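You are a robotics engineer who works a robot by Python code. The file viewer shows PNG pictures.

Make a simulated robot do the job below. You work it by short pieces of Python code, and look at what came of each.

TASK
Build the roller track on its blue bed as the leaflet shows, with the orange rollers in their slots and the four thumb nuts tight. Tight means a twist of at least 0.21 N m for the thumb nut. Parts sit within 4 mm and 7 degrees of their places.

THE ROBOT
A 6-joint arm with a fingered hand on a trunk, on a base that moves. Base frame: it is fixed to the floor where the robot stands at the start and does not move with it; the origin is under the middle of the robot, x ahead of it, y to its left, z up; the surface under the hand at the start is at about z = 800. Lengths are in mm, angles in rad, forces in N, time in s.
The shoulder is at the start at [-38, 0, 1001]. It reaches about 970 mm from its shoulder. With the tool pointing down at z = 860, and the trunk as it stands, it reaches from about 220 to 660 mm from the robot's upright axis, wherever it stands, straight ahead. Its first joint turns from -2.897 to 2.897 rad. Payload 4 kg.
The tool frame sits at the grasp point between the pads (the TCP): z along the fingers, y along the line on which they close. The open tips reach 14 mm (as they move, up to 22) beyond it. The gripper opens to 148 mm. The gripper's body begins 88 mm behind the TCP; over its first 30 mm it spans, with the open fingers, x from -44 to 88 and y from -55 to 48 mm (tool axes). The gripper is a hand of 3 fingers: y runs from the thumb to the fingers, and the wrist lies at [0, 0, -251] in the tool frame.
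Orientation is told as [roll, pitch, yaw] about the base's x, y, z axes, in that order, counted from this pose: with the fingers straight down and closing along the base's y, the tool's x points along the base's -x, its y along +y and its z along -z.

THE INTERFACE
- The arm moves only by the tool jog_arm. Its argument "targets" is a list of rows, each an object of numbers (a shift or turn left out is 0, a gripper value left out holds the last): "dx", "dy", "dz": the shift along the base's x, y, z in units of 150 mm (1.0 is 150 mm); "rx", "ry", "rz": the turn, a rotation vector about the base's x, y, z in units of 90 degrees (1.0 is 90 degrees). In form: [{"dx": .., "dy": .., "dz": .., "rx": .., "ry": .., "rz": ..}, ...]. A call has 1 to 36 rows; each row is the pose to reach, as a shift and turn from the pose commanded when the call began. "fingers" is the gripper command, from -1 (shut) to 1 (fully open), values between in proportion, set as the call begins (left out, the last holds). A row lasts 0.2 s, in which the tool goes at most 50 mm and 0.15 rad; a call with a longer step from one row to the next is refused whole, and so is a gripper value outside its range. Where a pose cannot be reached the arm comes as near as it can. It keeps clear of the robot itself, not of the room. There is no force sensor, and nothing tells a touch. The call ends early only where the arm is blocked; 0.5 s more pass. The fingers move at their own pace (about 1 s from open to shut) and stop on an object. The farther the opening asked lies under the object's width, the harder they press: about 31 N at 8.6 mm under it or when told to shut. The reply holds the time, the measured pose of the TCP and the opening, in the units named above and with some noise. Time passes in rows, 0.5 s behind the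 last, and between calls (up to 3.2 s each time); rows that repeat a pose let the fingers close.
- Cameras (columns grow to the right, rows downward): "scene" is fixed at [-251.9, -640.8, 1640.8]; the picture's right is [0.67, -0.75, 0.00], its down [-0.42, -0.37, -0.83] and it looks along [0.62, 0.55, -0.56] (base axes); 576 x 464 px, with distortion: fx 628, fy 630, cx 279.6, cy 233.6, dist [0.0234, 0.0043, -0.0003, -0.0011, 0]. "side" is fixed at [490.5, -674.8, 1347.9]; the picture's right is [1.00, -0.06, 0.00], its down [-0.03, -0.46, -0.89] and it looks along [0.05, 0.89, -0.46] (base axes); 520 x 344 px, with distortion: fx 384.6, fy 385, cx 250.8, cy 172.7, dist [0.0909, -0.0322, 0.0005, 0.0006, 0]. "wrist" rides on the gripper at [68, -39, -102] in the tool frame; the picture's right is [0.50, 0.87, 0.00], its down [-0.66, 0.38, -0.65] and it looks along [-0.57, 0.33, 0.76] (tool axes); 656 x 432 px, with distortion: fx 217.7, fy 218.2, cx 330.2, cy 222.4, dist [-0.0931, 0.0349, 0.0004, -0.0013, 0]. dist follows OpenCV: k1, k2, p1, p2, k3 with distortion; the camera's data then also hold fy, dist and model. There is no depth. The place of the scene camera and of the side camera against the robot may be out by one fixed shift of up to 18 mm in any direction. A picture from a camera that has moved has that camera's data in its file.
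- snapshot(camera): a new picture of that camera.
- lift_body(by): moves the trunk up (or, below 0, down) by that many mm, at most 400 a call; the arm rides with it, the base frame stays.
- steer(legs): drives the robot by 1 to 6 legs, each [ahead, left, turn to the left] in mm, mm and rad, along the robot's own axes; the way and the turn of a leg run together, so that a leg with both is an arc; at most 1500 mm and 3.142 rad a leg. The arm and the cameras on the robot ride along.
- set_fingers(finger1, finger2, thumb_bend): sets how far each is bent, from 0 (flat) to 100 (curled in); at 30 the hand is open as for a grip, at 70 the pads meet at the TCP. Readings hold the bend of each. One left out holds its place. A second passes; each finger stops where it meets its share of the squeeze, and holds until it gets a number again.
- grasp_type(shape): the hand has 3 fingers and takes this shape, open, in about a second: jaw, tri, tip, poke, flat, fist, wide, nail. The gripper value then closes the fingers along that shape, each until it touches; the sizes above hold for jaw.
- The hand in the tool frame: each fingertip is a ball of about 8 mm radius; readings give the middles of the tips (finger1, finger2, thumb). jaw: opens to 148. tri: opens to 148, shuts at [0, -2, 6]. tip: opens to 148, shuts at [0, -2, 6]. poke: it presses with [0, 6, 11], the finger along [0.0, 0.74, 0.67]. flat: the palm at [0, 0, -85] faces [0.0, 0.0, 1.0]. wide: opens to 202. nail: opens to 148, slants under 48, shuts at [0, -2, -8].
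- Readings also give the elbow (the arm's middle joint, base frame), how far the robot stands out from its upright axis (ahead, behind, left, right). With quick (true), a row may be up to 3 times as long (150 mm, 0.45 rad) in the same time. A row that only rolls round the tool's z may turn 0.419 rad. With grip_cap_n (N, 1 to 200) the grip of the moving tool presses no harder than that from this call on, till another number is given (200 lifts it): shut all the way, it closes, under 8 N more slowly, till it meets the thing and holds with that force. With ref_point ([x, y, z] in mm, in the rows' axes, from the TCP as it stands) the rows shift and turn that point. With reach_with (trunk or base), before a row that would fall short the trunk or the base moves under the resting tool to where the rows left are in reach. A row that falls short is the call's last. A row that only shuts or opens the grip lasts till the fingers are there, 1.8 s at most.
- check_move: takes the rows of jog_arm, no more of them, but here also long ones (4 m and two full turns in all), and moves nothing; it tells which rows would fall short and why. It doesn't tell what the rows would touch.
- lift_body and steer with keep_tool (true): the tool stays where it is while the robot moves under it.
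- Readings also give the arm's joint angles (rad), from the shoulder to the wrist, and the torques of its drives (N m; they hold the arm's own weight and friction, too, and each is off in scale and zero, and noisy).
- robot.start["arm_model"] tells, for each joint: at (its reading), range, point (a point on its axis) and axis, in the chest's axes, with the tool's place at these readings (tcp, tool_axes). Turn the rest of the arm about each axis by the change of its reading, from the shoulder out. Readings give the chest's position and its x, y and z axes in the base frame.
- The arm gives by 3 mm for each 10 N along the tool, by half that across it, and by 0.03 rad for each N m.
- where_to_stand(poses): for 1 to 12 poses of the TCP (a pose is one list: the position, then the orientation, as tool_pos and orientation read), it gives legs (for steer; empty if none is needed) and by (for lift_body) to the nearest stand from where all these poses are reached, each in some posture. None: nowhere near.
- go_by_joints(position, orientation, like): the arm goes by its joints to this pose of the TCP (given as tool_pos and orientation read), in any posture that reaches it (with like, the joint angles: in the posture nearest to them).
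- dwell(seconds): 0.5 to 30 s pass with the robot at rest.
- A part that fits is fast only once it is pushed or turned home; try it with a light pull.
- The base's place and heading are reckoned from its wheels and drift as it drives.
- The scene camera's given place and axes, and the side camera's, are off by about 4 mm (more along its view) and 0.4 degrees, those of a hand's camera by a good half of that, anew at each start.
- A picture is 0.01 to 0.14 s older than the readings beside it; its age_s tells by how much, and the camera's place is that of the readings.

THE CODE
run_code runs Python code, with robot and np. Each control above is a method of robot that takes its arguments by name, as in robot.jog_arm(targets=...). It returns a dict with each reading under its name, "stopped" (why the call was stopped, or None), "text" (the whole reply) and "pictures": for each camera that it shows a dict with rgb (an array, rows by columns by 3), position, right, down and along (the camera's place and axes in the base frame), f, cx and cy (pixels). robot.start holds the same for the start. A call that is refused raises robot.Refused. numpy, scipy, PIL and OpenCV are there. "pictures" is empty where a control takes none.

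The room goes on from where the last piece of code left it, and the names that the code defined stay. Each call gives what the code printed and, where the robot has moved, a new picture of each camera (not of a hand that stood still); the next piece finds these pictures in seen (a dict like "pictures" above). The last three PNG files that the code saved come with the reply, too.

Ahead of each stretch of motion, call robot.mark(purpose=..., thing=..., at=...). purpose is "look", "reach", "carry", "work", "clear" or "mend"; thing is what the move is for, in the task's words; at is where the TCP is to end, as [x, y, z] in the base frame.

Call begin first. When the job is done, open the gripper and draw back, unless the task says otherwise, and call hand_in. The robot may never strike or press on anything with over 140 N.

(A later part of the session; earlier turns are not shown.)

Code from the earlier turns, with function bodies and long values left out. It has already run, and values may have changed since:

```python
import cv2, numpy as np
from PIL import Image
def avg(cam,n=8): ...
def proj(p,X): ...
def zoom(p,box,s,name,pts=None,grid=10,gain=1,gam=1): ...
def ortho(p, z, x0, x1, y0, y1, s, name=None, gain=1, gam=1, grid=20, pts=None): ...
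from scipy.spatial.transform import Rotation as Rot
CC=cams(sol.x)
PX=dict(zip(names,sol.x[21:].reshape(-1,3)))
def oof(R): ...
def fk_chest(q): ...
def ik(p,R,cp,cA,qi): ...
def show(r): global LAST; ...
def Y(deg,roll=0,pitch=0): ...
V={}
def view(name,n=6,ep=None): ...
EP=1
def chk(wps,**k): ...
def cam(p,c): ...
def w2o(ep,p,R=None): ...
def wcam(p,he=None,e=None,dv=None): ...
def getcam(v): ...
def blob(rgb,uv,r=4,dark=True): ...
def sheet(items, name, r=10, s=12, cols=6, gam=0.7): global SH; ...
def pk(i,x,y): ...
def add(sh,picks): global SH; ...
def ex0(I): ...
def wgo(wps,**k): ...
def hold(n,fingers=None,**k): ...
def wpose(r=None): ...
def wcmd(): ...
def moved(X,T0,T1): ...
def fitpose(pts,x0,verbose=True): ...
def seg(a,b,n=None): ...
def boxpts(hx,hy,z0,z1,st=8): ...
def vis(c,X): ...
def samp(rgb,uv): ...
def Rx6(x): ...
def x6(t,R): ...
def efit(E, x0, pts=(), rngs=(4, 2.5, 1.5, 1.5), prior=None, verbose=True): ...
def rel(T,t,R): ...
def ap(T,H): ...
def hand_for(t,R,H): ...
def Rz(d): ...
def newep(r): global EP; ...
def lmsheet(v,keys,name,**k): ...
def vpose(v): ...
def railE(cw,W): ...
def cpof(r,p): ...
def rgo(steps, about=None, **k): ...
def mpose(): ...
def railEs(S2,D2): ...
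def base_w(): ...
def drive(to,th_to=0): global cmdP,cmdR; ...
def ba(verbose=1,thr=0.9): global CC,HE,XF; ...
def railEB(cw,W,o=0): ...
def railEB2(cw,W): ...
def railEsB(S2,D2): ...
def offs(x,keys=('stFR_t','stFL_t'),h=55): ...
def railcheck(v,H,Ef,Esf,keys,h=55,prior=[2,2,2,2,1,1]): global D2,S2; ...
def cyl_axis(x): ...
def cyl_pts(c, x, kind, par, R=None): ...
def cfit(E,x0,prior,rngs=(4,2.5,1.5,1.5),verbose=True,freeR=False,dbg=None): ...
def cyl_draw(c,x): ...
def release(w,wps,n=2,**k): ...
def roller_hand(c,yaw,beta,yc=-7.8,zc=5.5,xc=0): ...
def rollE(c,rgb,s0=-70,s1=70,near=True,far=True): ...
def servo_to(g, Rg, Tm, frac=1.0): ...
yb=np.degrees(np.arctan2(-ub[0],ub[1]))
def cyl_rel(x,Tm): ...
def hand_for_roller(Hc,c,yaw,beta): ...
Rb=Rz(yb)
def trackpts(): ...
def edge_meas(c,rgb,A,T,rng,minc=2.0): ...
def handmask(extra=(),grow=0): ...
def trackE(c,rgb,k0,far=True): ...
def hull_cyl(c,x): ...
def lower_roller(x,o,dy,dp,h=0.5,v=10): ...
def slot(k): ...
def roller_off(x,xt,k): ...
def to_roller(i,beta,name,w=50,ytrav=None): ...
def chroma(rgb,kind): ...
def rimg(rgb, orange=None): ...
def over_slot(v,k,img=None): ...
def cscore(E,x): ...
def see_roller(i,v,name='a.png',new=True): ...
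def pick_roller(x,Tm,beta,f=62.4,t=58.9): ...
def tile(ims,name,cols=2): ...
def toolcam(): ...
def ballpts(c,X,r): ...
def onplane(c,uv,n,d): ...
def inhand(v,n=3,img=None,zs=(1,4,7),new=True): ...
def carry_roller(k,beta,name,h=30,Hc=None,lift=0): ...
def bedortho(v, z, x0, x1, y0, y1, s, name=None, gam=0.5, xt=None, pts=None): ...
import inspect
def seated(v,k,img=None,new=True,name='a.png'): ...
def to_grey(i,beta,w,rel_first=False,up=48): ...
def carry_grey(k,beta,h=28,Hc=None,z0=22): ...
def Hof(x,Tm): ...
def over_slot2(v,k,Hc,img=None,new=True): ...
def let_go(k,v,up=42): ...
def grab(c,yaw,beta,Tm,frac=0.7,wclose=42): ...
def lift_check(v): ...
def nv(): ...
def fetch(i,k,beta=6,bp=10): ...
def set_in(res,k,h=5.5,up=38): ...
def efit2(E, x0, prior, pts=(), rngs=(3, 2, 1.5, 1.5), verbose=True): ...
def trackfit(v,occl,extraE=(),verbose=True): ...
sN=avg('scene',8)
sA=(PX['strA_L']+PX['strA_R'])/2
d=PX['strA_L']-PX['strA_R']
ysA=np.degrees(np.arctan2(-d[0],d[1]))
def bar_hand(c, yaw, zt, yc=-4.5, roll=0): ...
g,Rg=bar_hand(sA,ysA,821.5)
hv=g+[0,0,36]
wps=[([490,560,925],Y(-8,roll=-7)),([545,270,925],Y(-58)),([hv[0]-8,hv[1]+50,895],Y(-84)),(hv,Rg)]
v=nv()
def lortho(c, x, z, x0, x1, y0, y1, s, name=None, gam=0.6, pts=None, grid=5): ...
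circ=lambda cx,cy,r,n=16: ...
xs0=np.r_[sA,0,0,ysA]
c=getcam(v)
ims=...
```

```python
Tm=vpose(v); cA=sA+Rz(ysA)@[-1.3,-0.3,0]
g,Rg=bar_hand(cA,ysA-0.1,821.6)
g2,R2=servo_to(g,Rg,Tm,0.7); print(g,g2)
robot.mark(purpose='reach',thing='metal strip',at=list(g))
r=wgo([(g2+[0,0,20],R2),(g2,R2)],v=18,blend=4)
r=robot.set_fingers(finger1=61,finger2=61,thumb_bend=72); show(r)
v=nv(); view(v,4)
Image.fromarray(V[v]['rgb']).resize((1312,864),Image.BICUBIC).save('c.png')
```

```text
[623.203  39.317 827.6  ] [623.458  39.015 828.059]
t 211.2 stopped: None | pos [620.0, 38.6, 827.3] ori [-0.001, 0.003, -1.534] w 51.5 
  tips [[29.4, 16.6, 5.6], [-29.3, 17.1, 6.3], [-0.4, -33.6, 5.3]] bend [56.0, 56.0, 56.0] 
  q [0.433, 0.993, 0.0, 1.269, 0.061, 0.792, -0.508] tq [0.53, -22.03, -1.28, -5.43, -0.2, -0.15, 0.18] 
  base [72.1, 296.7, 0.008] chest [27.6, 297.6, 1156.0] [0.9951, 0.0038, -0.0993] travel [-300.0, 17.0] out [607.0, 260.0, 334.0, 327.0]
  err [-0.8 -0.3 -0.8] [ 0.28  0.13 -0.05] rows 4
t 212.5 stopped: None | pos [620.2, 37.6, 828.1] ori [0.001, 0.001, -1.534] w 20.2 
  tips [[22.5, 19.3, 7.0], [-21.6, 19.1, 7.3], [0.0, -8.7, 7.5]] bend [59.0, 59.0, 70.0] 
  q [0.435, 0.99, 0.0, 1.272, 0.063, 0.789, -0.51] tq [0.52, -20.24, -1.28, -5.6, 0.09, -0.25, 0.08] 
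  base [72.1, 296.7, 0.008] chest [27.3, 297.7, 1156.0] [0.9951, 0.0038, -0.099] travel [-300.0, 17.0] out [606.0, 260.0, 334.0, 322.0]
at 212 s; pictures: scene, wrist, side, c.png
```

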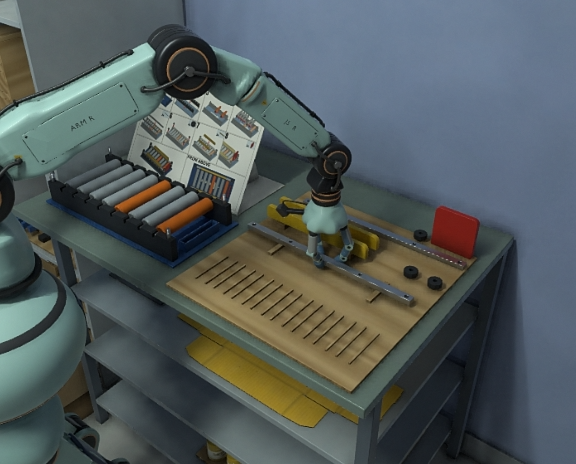

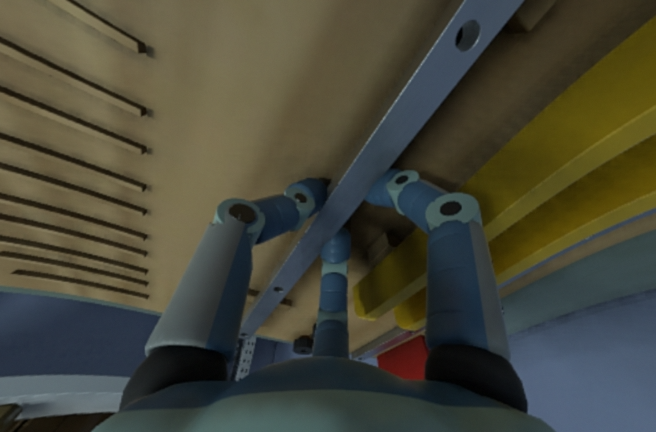

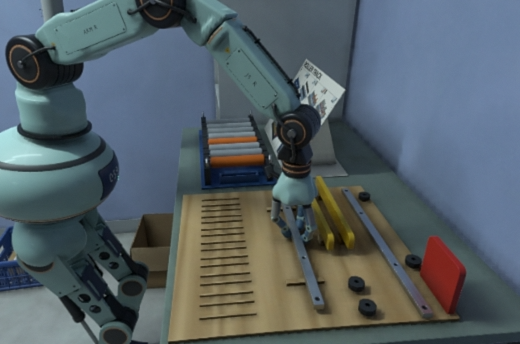

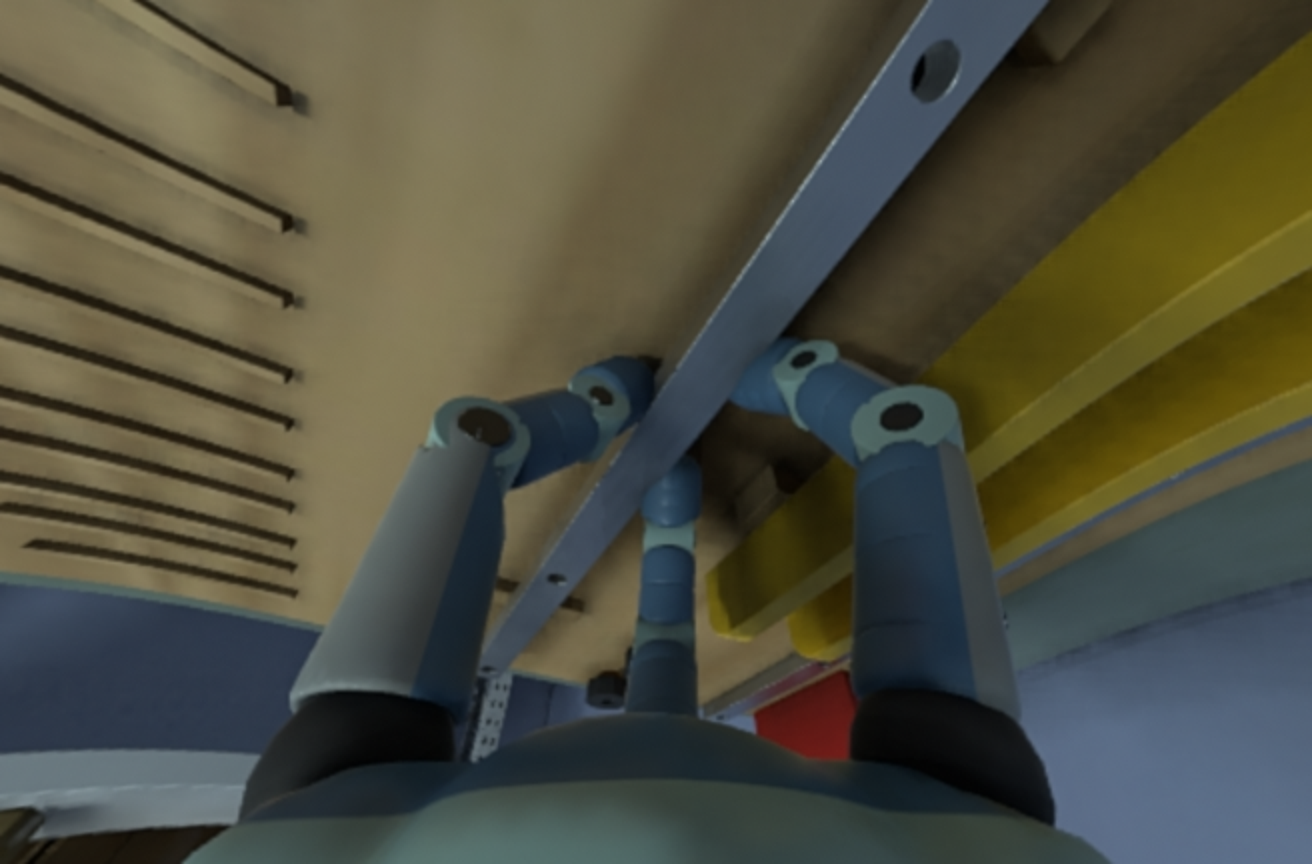

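```python
def holeE(c,rgb,y,r,n=12,wt=1,skip=()):
    E=[]
    for i in range(n):
        if i in skip: continue
        a0=2*np.pi*(i-.3)/n; a1=2*np.pi*(i+.3)/n
        E.append((c,rgb,[r*np.cos(a0),y+r*np.sin(a0),0],[r*np.cos(a1),y+r*np.sin(a1),0],wt))
    return E
def strip_pts():
    P=[[sx*9,y,z] for sx in(-1,1) for y in np.linspace(-217,217,23) for z in(0,)]+[[-9,y,-11] for y in np.linspace(-217,217,23)]
    for y in(-205.85,-94.6,94.6,205.85): P+=[[a,b,0] for a,b in circ(0,y,4.3,8)]
    return np.array(P,float)
SP=strip_pts()
c=getcam(v); Tm=vpose(v)
for z in (0,3):
    x0=np.r_[cA+[9,0,z],0,0,ysA]
    ims=[lortho(c,x0,0,-16,16,y-20,y+20,8,pts=circ(0,y,4.3)+[(s,y+t) for s in(-9,9) for t in(-15,0,15)]) for y in(94.6,30,-94.6,-205.85)]
    tile(ims,'a%d.png'%z,cols=4)
sN=avg('scene',6); dN=avg('side',6)
tile([zoom(sN,(235,210,295,260),10,'t.png',gam=.7,pts=proj(CC['s'],SP+0@np.zeros(1) if False else SP@Rx6(x0).T+x0[:3]-[0,0,3]),grid=0),zoom(sN,(365,270,425,320),10,'t.png',gam=.7,pts=proj(CC['s'],SP@Rx6(x0).T+x0[:3]-[0,0,3]),grid=0),zoom(dN,(285,270,345,320),10,'t.png',gam=.7,pts=proj(CC['d'],SP@Rx6(x0).T+x0[:3]-[0,0,3]),grid=0)],'b.png')
```

```text
at 212 s; pictures: a3.png, t.png, b.png
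```

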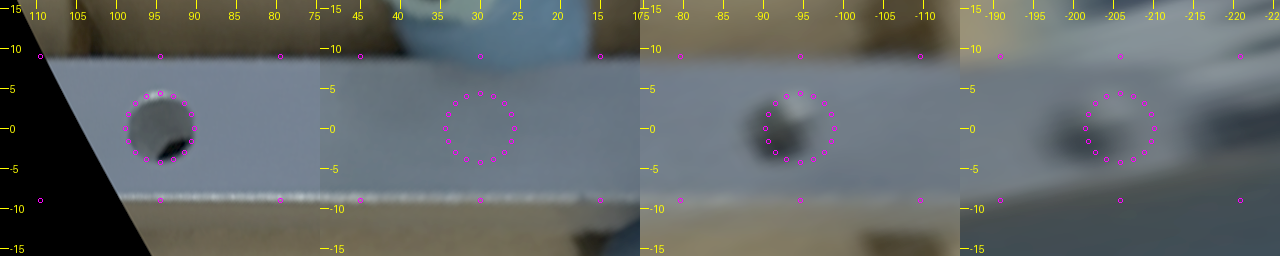

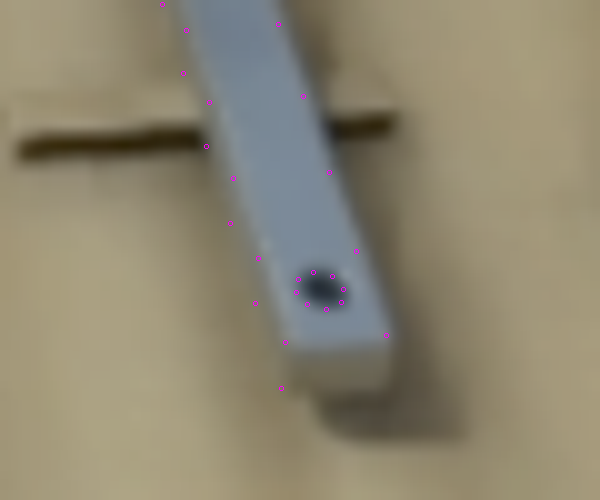

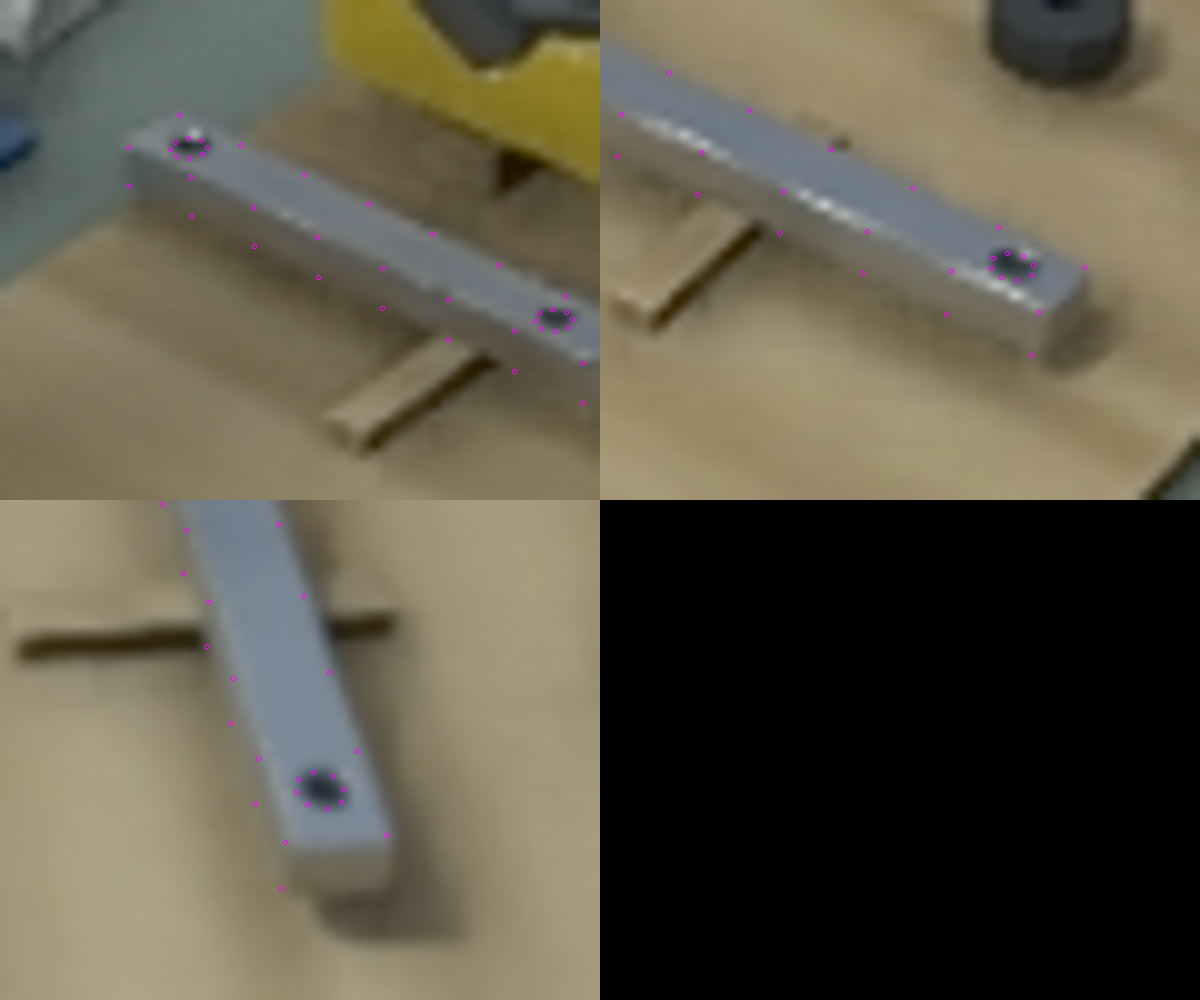

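```python
Q=[np.array(q) for q in []]
cFar=(PX['stFR_t']+PX['stFL_t'])/2; cNear=(PX['stNR_t']+PX['stNL_t'])/2; print(cFar,cNear)
robot.mark(purpose='carry',thing='metal strip',at=[cFar[0]-4.7,cFar[1],876])
p,R=wcmd()
r=wgo([(p+[0,0,34],R)],v=16)
v=nv(); view(v,4); sN=avg('scene',6); dN=avg('side',6)
def darkspot(rgb,uv,rad=2.6):
    g=rgb.astype(np.float32).mean(2); uv=np.array(uv,float)
    for it in range(4):
        u0,v0=np.round(uv).astype(int); k=int(np.ceil(rad))+1
        yy,xx=np.mgrid[v0-k:v0+k+1,u0-k:u0+k+1]; pt=g[yy,xx]; d=np.hypot(xx-uv[0],yy-uv[1])
        m=d<=rad; w=np.clip(np.percentile(pt[m],65)-pt,0,None)**1.5*np.clip(rad+.5-d,0,1)
        uv=np.array([(w*xx).sum(),(w*yy).sum()])/w.sum()
    return uv,float(np.percentile(pt[m],65)-pt[m].min())
HOL=[np.array([0,y,0.]) for y in(205.85,94.6,-94.6,-205.85)]
def stripE(c,rgb):
    return [(c,rgb,[9,35,0],[9,115,0]),(c,rgb,[9,-160,0],[9,-45,0]),(c,rgb,[-9.3,10,0],[-9.3,110,0],.0)]+holeE(c,rgb,94.6,4.3,skip=(0,))
def strip_show(x,v,extra=None,name='a.png',boxes=None):
    c=getcam(v)
    ims=[lortho(c,x,0,-16,16,y-20,y+20,8,pts=circ(0,y,4.3)+[(s,y+t) for s in(-9,9) for t in(-15,0,15)]) for y in(94.6,30,-94.6,-205.85)]
    W=SP@Rx6(x).T+x[:3]
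    if extra is not None: W=np.r_[W,extra]
    zs=[]
    for cam_,im,h in((CC['s'],sN,0),(CC['s'],sN,3),(CC['d'],dN,0),(CC['d'],dN,3)):
        u=np.round(proj(cam_,Rx6(x)@HOL[h]+x[:3])).astype(int)
        zs.append(zoom(im,(u[0]-20,u[1]-14,u[0]+20,u[1]+18),16,'t.png',gam=.7,pts=proj(cam_,W),grid=0))
    o=Image.new('RGB',(1280,256+1024))
    for i,m in enumerate(ims): o.paste(m,(320*i,0))
    for i,m in enumerate(zs): o.paste(m,(640*(i%2),256+512*(i//2)))
    o.save(name)
def strip_fit(v,x0,use=(('s',0),('s',1),('s',2),('s',3),('d',3),('d',2)),prior=(3,3,3,4,1.5,1.5),wp=.6):
    c=getcam(v); rgb=V[v]['rgb']; x=np.array(x0,float)
    for it in range(2):
        pts=[]
        for cn,h in use:
            uv,con=darkspot((sN if cn=='s' else dN)['rgb'],proj(CC[cn],Rx6(x)@HOL[h]+x[:3]))
            if con>12: pts.append((CC[cn],HOL[h],uv))
        x=efit2(stripE(c,rgb),x,prior,pts=pts,rngs=(4,2.5,1.5) if it==0 else (2,1.5),verbose=it==1)
    Tm=vpose(v); H=rel(Tm,x[:3],Rx6(x)); print('in hand',np.round(H[0],1),np.round(np.degrees(Rot.from_matrix(H[1]@(Y(-90).T).T).as_rotvec()),2))
    return x,Tm,H
xS,Tm,HS=strip_fit(v,np.r_[cA+[9,0,34.5],0,0,ysA])
strip_show(xS,v)
```

```text
[584.759 525.912 888.873] [404.219 512.129 888.858]
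t 213.8 stopped: None | pos [619.5, 36.9, 861.8] ori [-0.001, 0.001, -1.534] w 19.7 
  tips [[22.5, 19.3, 7.0], [-21.6, 19.1, 7.3], [0.4, -8.7, 6.7]] bend [59.0, 59.0, 70.0] 
  q [0.436, 0.929, 0.0, 1.288, 0.059, 0.836, -0.506] tq [0.73, -22.56, -1.35, -6.48, -0.15, -0.02, 0.16] 
  base [72.1, 296.7, 0.008] chest [27.8, 297.5, 1156.0] [0.995, 0.0038, -0.0994] travel [-300.0, 17.0] out [606.0, 260.0, 334.0, 322.0]
  err [-1.3 -2.  -0.3] [ 0.17  0.13 -0.05] rows 4
pose [630.65  39.63 860.96  -0.11  -0.82   1.69] sd [0.14 0.12 0.28 1.   0.07 0.04]
 edges [(27, 0.0), (27, -0.1), (7, 0.2), (2, 0.5), (2, -0.0), (2, 0.2), (2, 0.5), (1, 0.8), 0, (1, 0.7), (2, 0.5), (2, 0.5), (2, -0.4), (2, -0.3)]
 pts [[0.7, -0.2], [-0.0, 0.4], [0.4, -0.0], [0.1, -0.2], [0.2, -0.3], [0.6, 0.1]]
in hand [2.2 5.7 0.9] [-0.12 -0.95  0.07]
at 214 s; pictures: scene, wrist, side, t.png, a.png
```

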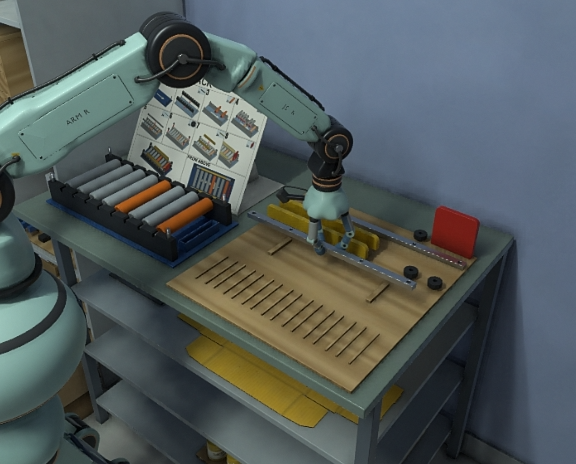

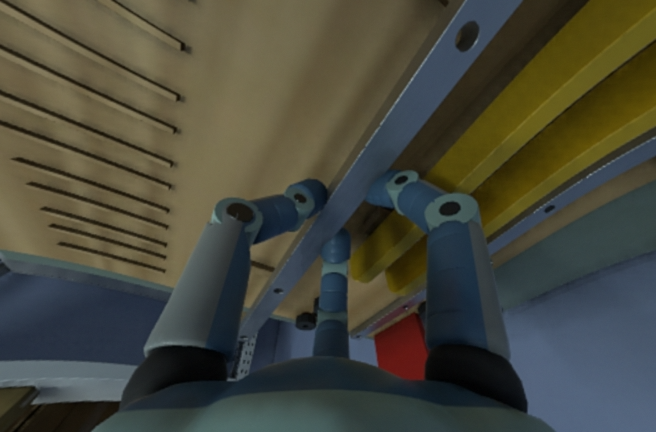

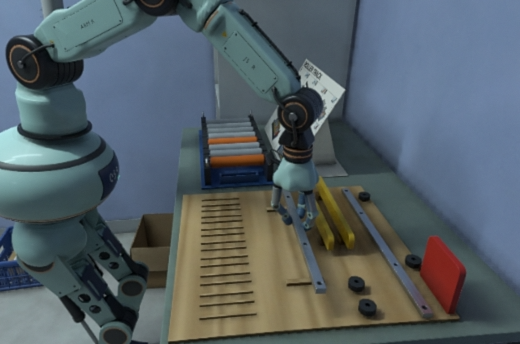

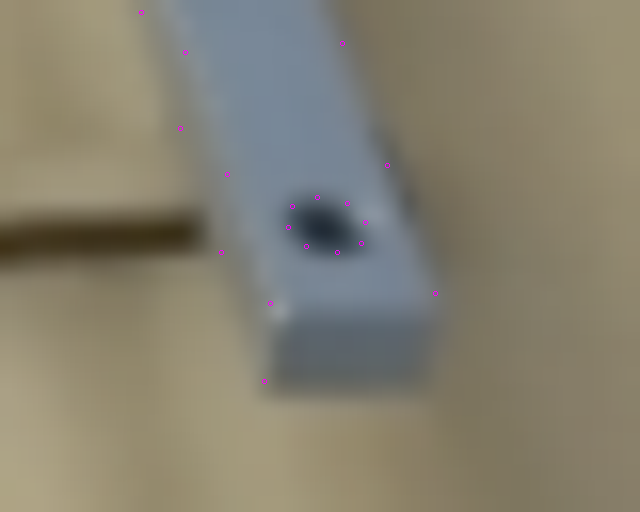

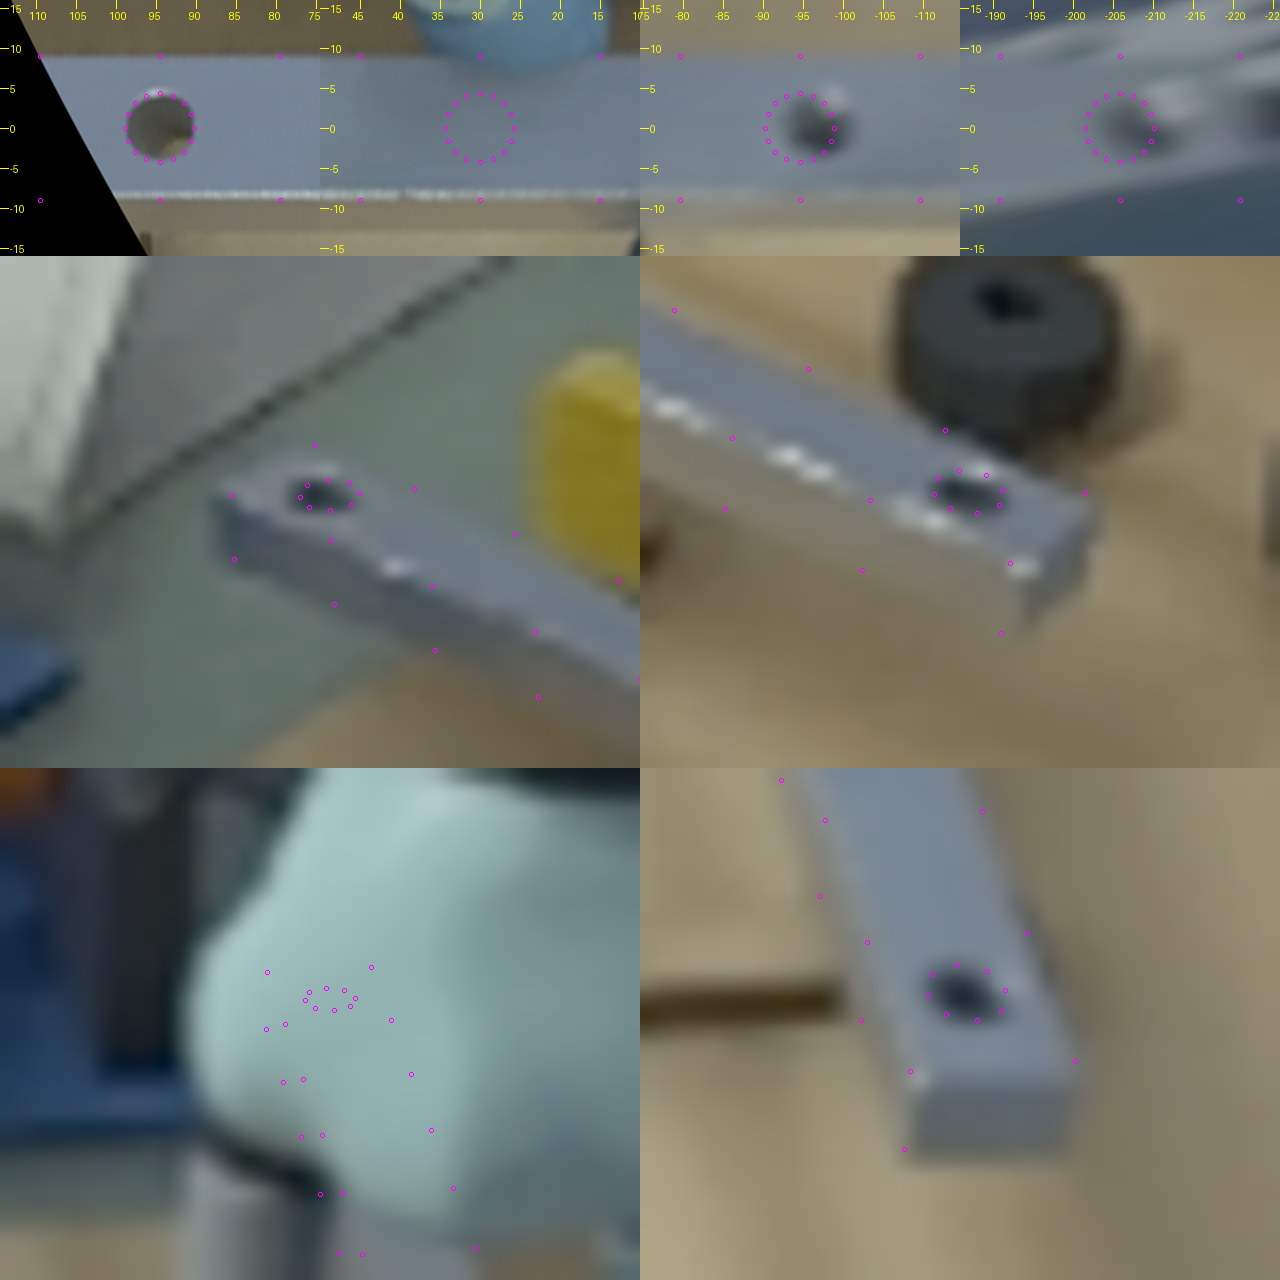

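```python
xT=np.r_[cFar[:2],905.5,0,0,yb]
Hh=(HS[0],HS[1])
ph,Rh=hand_for(xT[:3],Rx6(xT),Hh); print(ph,np.degrees(oof(Rh)))
p,R=wcmd()
wps=[([p[0]-14,p[1]+30,920],Rh),([ph[0]+4,ph[1]-60,920],Rh),(ph,Rh)]
print(chk([w2o(EP,*q) for q in wps]))
r=wgo(wps,v=36,blend=22)
v=nv(); view(v,4); sN=avg('scene',8); dN=avg('side',8)
Tm=vpose(v); t_,R_=ap(Tm,Hh); x0=np.r_[t_,Rot.from_matrix(R_).as_euler('yxz',degrees=True)]; print(x0)
STUD=np.array([PX['st%s_t'%k] for k in('NR','NL','FR','FL')])
strip_show(x0,v,extra=STUD)
```

```text
[579.278 523.239 906.355] [ -0.116   0.952 -85.597]
every row is in reach
t 217.5 stopped: None | pos [572.6, 522.6, 905.6] ori [-0.002, 0.017, -1.491] w 19.7 
  tips [[22.5, 19.3, 7.0], [-21.6, 19.1, 7.3], [-0.4, -7.8, 6.8]] bend [59.0, 59.0, 70.0] 
  q [-0.401, 0.717, 0.0, 1.581, -0.033, 0.747, 0.346] tq [-0.64, -20.56, -1.32, -5.77, -0.04, -0.2, 0.1] 
  base [72.1, 296.7, 0.008] chest [27.7, 297.8, 1156.0] [0.995, 0.0038, -0.0994] travel [-300.0, 17.0] out [560.0, 260.0, 335.0, 260.0]
  err [-0.8 -0.3 -0.8] [ 0.02  0.   -0.21] rows 17
[583.666 526.391 905.025  -0.031  -0.134   4.306]
at 218 s; pictures: scene, wrist, side, t.png, a.png
```

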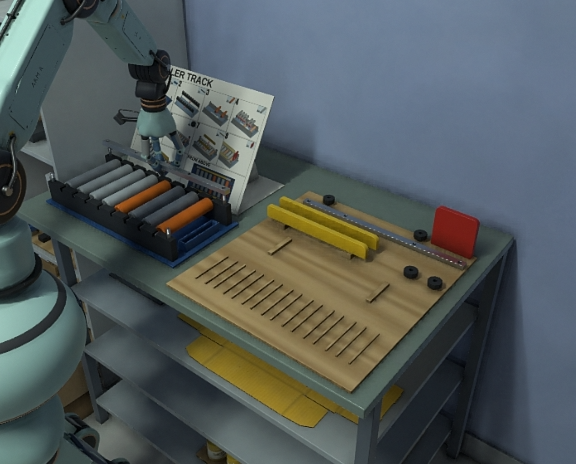

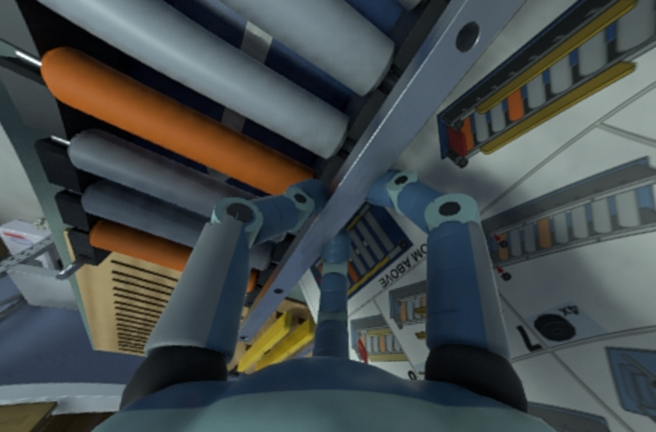

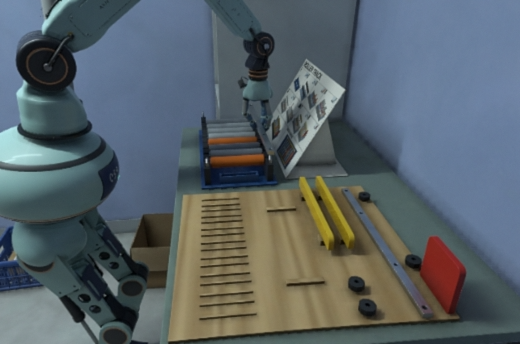

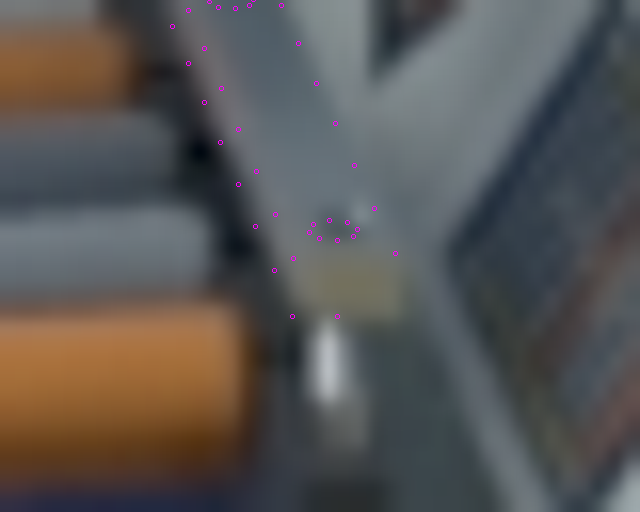

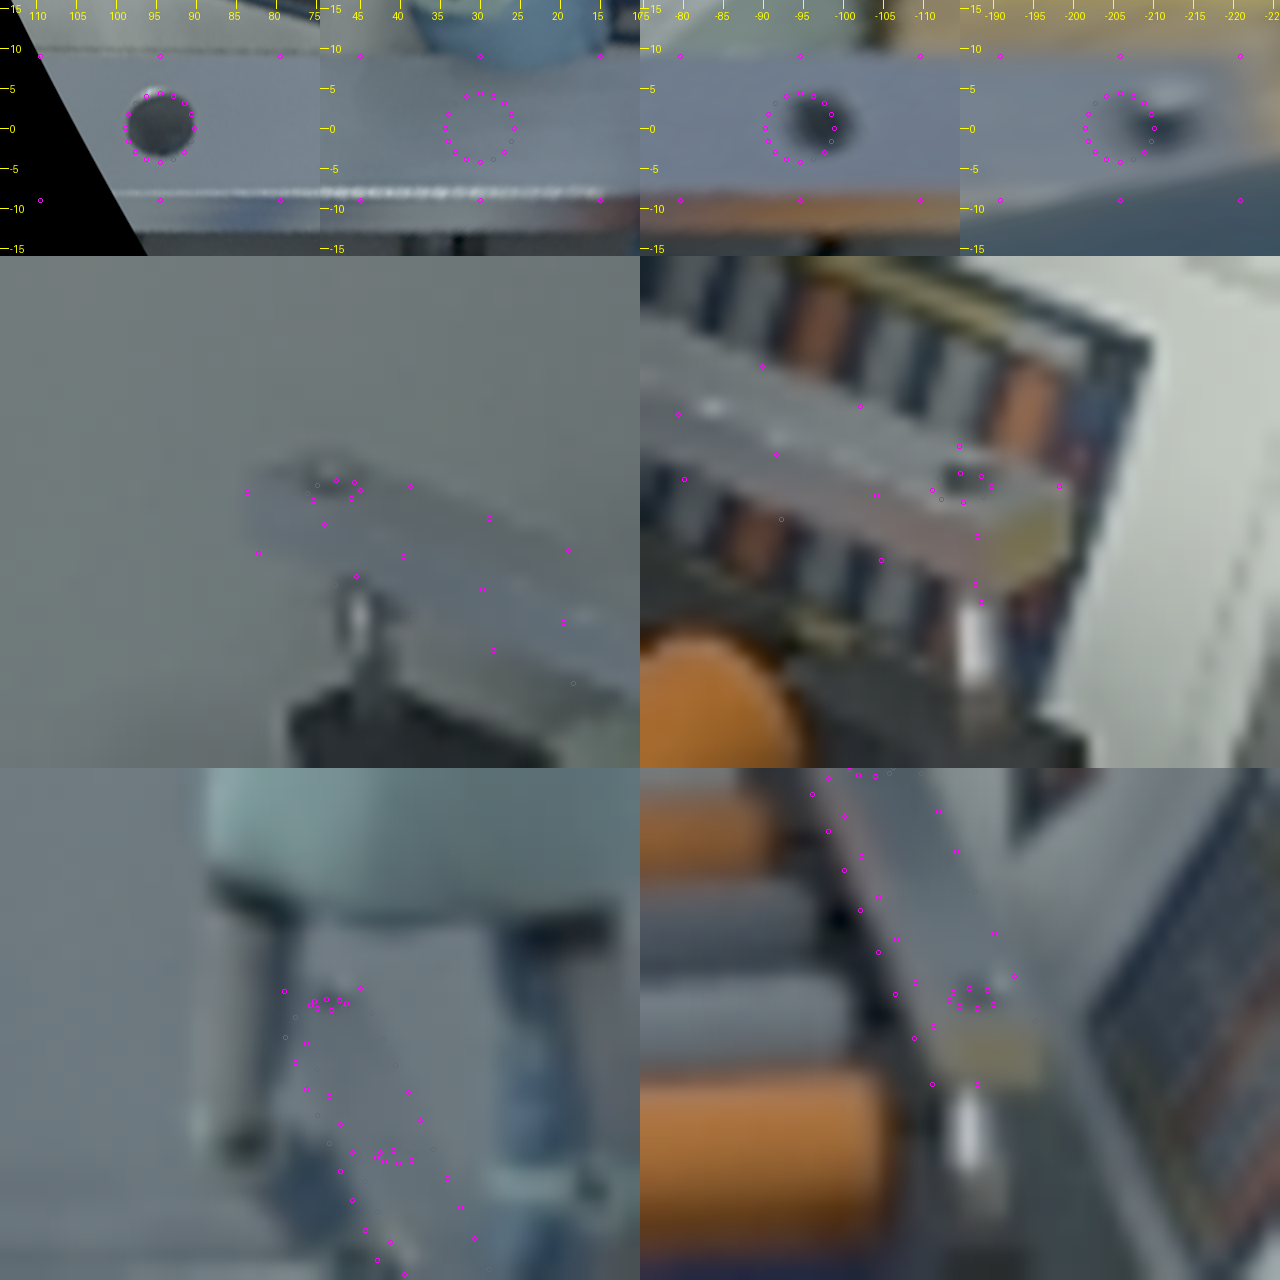

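```python
def strip_fit(v,x0,use=(('s',0),('s',1),('s',2),('s',3),('d',3),('d',2)),prior=(3,3,3,4,1.5,1.5),minc=8,wrist_r=True):
    c=getcam(v); rgb=V[v]['rgb']; x=np.array(x0,float)
    for it in range(2):
        pts=[]
        for cn,h in use:
            uv,con=darkspot((sN if cn=='s' else dN)['rgb'],proj(CC[cn],Rx6(x)@HOL[h]+x[:3]),rad=2.4 if cn=='s' else 1.8)
            if it: print(cn,h,round(con),end='; ')
            if con>minc: pts.append((CC[cn],HOL[h],uv))
        x=efit2(stripE(c,rgb),x,prior,pts=pts,rngs=(4,2.5,1.5) if it==0 else (2,1.5),verbose=it==1)
    Tm=vpose(v); H=rel(Tm,x[:3],Rx6(x)); print('in hand',np.round(H[0],1),np.round(np.degrees(Rot.from_matrix(H[1]@(Y(-90).T).T).as_rotvec()),2))
    return x,Tm,H
def strip_off(x,side):
    o=[]
    for h,k in((0,side+'L'),(3,side+'R')):
        q=Rx6(x)@(HOL[h]+[0,0,-11])+x[:3]; o.append(Rb.T@(q-PX['st%s_t'%k])); print(k,np.round(o[-1],1),end='  ')
    print(); return np.array(o)
xS,Tm,HS=strip_fit(v,x0+[0,0,1,0,0,0],use=(('s',0),('s',2),('s',3),('d',3),('d',0)),minc=4)
o=strip_off(xS,'F')
strip_show(xS,v,extra=STUD)
# the rail under it, as the wrist camera sees it
tile([bedortho(v,0,55,105,20,130,9,pts=[(81.2,y) for y in np.arange(20,130,5)]+[(90.2,47*(k-4.5)+s) for k in(5,6,7) for s in(-7,7)]),bedortho(v,0,-115,-65,-220,-20,4.95,pts=[(-81.2,y) for y in np.arange(-220,-20,5)]+[(-99.2,y) for y in np.arange(-220,-20,5)]+[(-90.2,47*(k-4.5)+s) for k in(1,2,3,4) for s in(-7,7)]+[(-90.2,-205.85)])],'b.png',cols=1)
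```

```text
s 0 23; s 2 49; s 3 47; d 3 19; d 0 23; pose [583.41 525.32 907.7    9.78   0.13   4.63] sd [0.12 0.12 0.28 0.62 0.07 0.04]
 edges [(24, -0.2), (26, 0.1), (26, 0.5), (2, 0.3), (2, 0.1), (2, 0.6), (2, 0.1), (2, 0.2), (2, 0.2), (2, 0.2), (2, 0.5), (2, 1.2), (2, 0.7), (2, 0.1)]
 pts [[-0.3, -0.5], [-0.2, 0.0], [0.1, 0.3], [0.2, -0.2], [2.6, -0.2]]
in hand [ 1.2  5.3 -1.8] [ 9.69 -0.71 -0.2 ]
FL [-4.4 -0.5  8.5]  FR [-2.1 -0.4  7.4]
at 218 s; pictures: t.png, a.png, b.png
```

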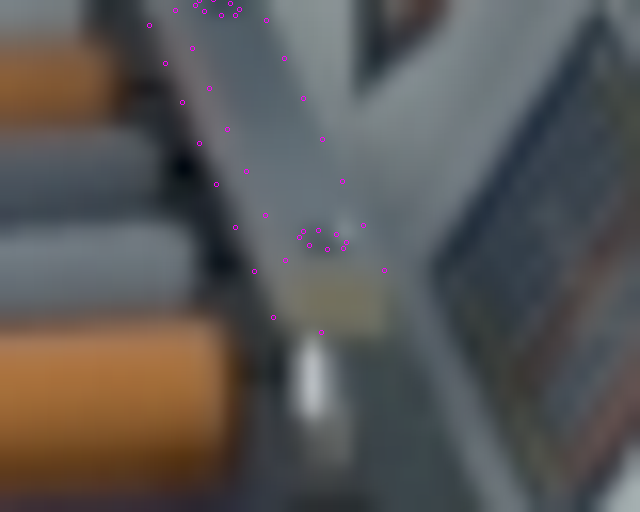

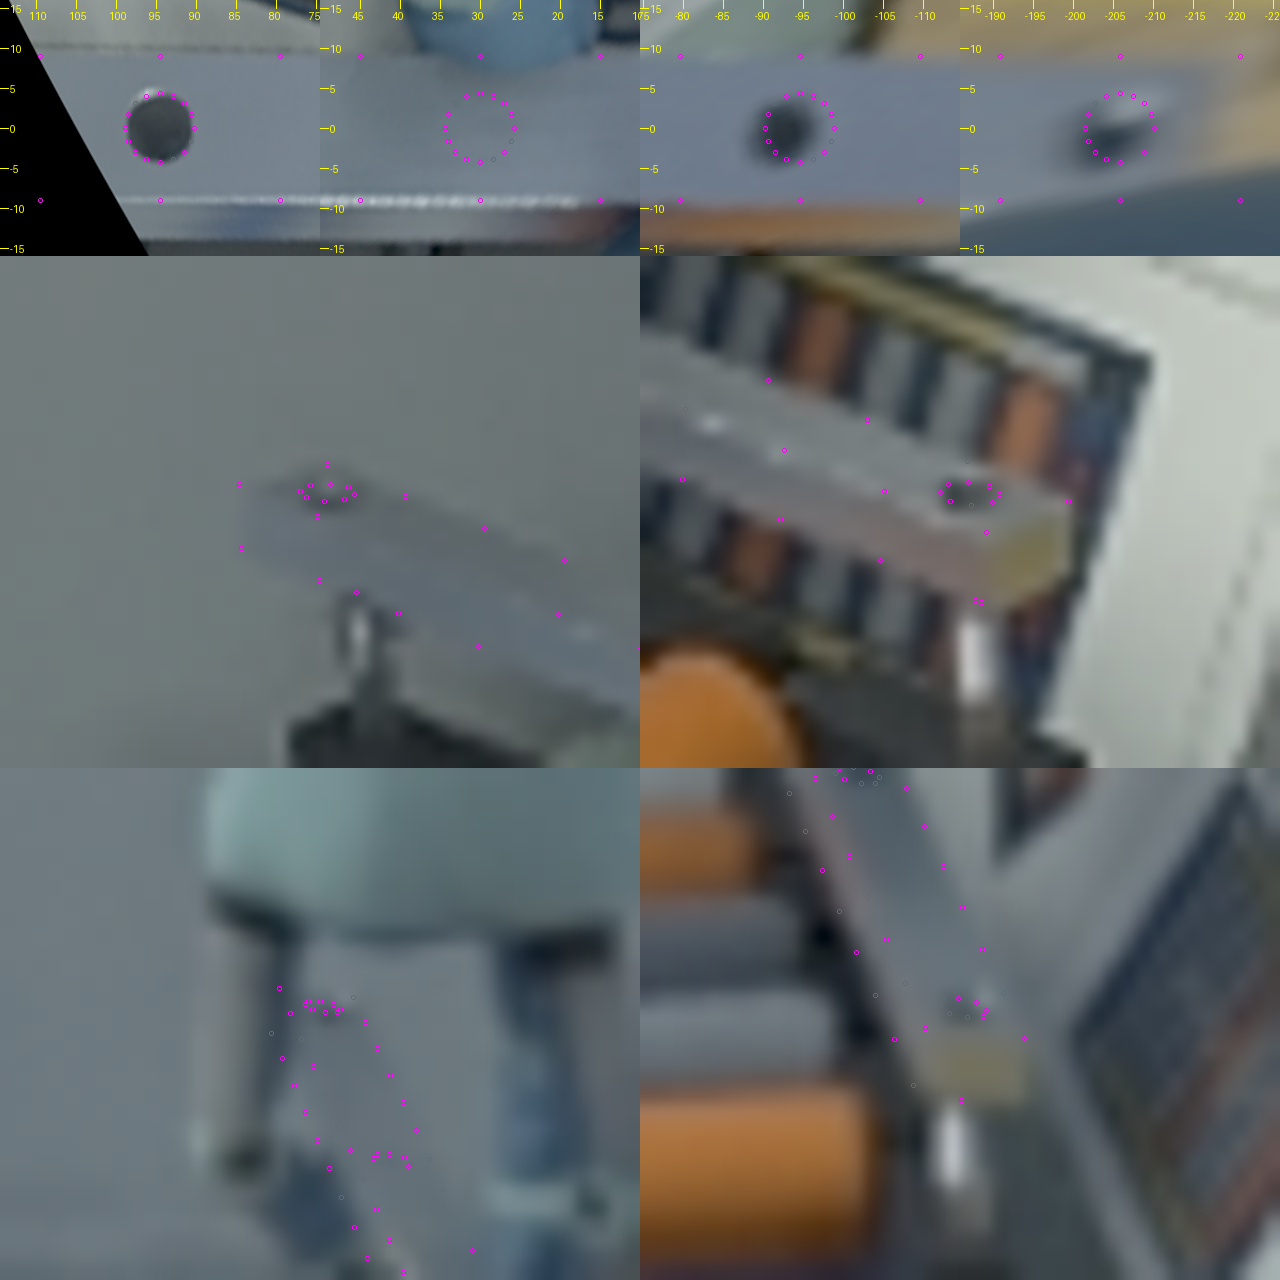

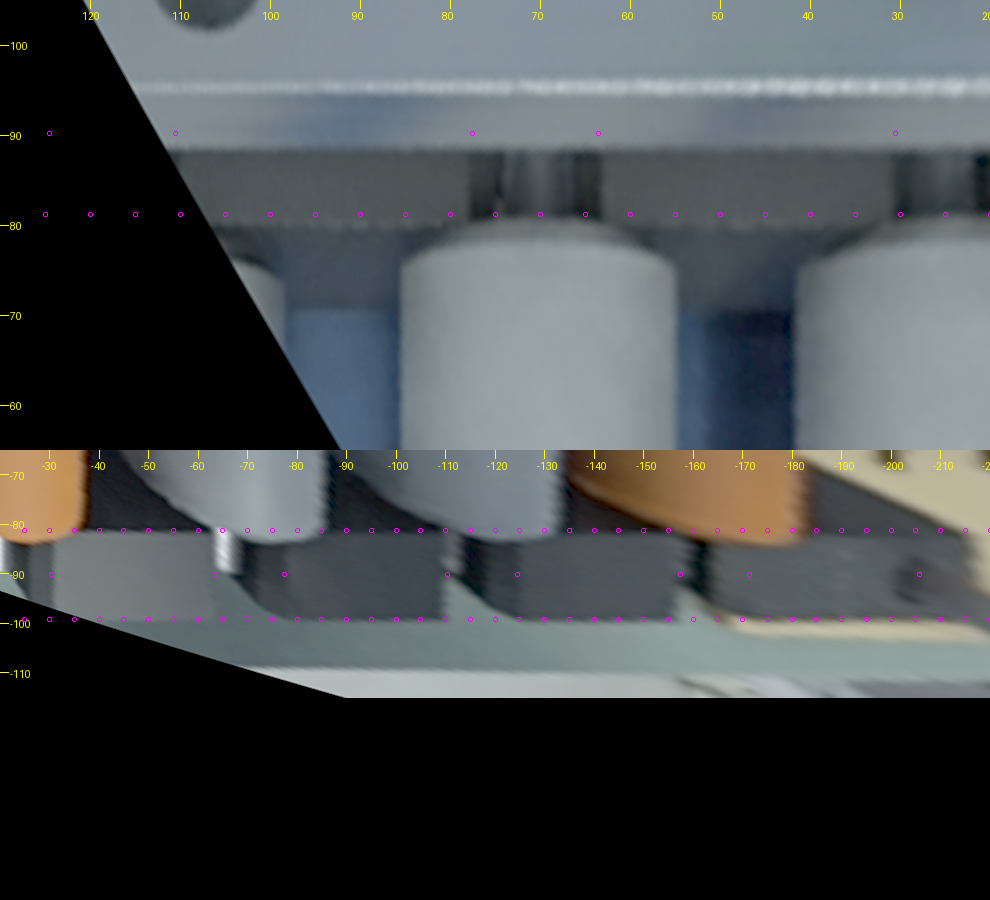

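```python
def stripE(c,rgb):
    return [(c,rgb,[9,40,0],[9,115,0]),(c,rgb,[9,-190,0],[9,-45,0]),(c,rgb,[-9,15,-11],[-9,100,-11]),(c,rgb,[-9,-150,-11],[-9,-50,-11])]+holeE(c,rgb,94.6,4.2,skip=(0,))
xS,Tm,HS=strip_fit(v,x0+[0,0,1,3,0,0],use=(('s',0),('s',2),('s',3),('d',3)),prior=(3,3,3,2,1.5,1.5),minc=4)
o=strip_off(xS,'F')
strip_show(xS,v,extra=STUD)
```

```text
s 0 23; s 2 47; s 3 47; d 3 19; pose [583.56 525.76 906.84   7.    -0.12   4.39] sd [0.09 0.08 0.19 0.41 0.07 0.03]
 edges [(26, 0.0), (29, -0.0), (30, -0.0), (23, 0.1), (2, 0.4), (2, 0.0), (2, 0.2), (2, -0.4), (2, -0.0), (2, 0.1), (2, -0.1), (2, 0.0), (2, 0.5), (2, -0.0), (2, -0.1)]
 pts [[0.1, -0.0], [-0.3, 0.2], [-0.2, 0.3], [-0.1, -0.3]]
in hand [ 1.6  5.5 -0.9] [ 6.91 -0.93  0.04]
FL [-2.8 -0.1  6.7]  FR [-2.2 -0.   7.4]
at 218 s; pictures: t.png, a.png
```

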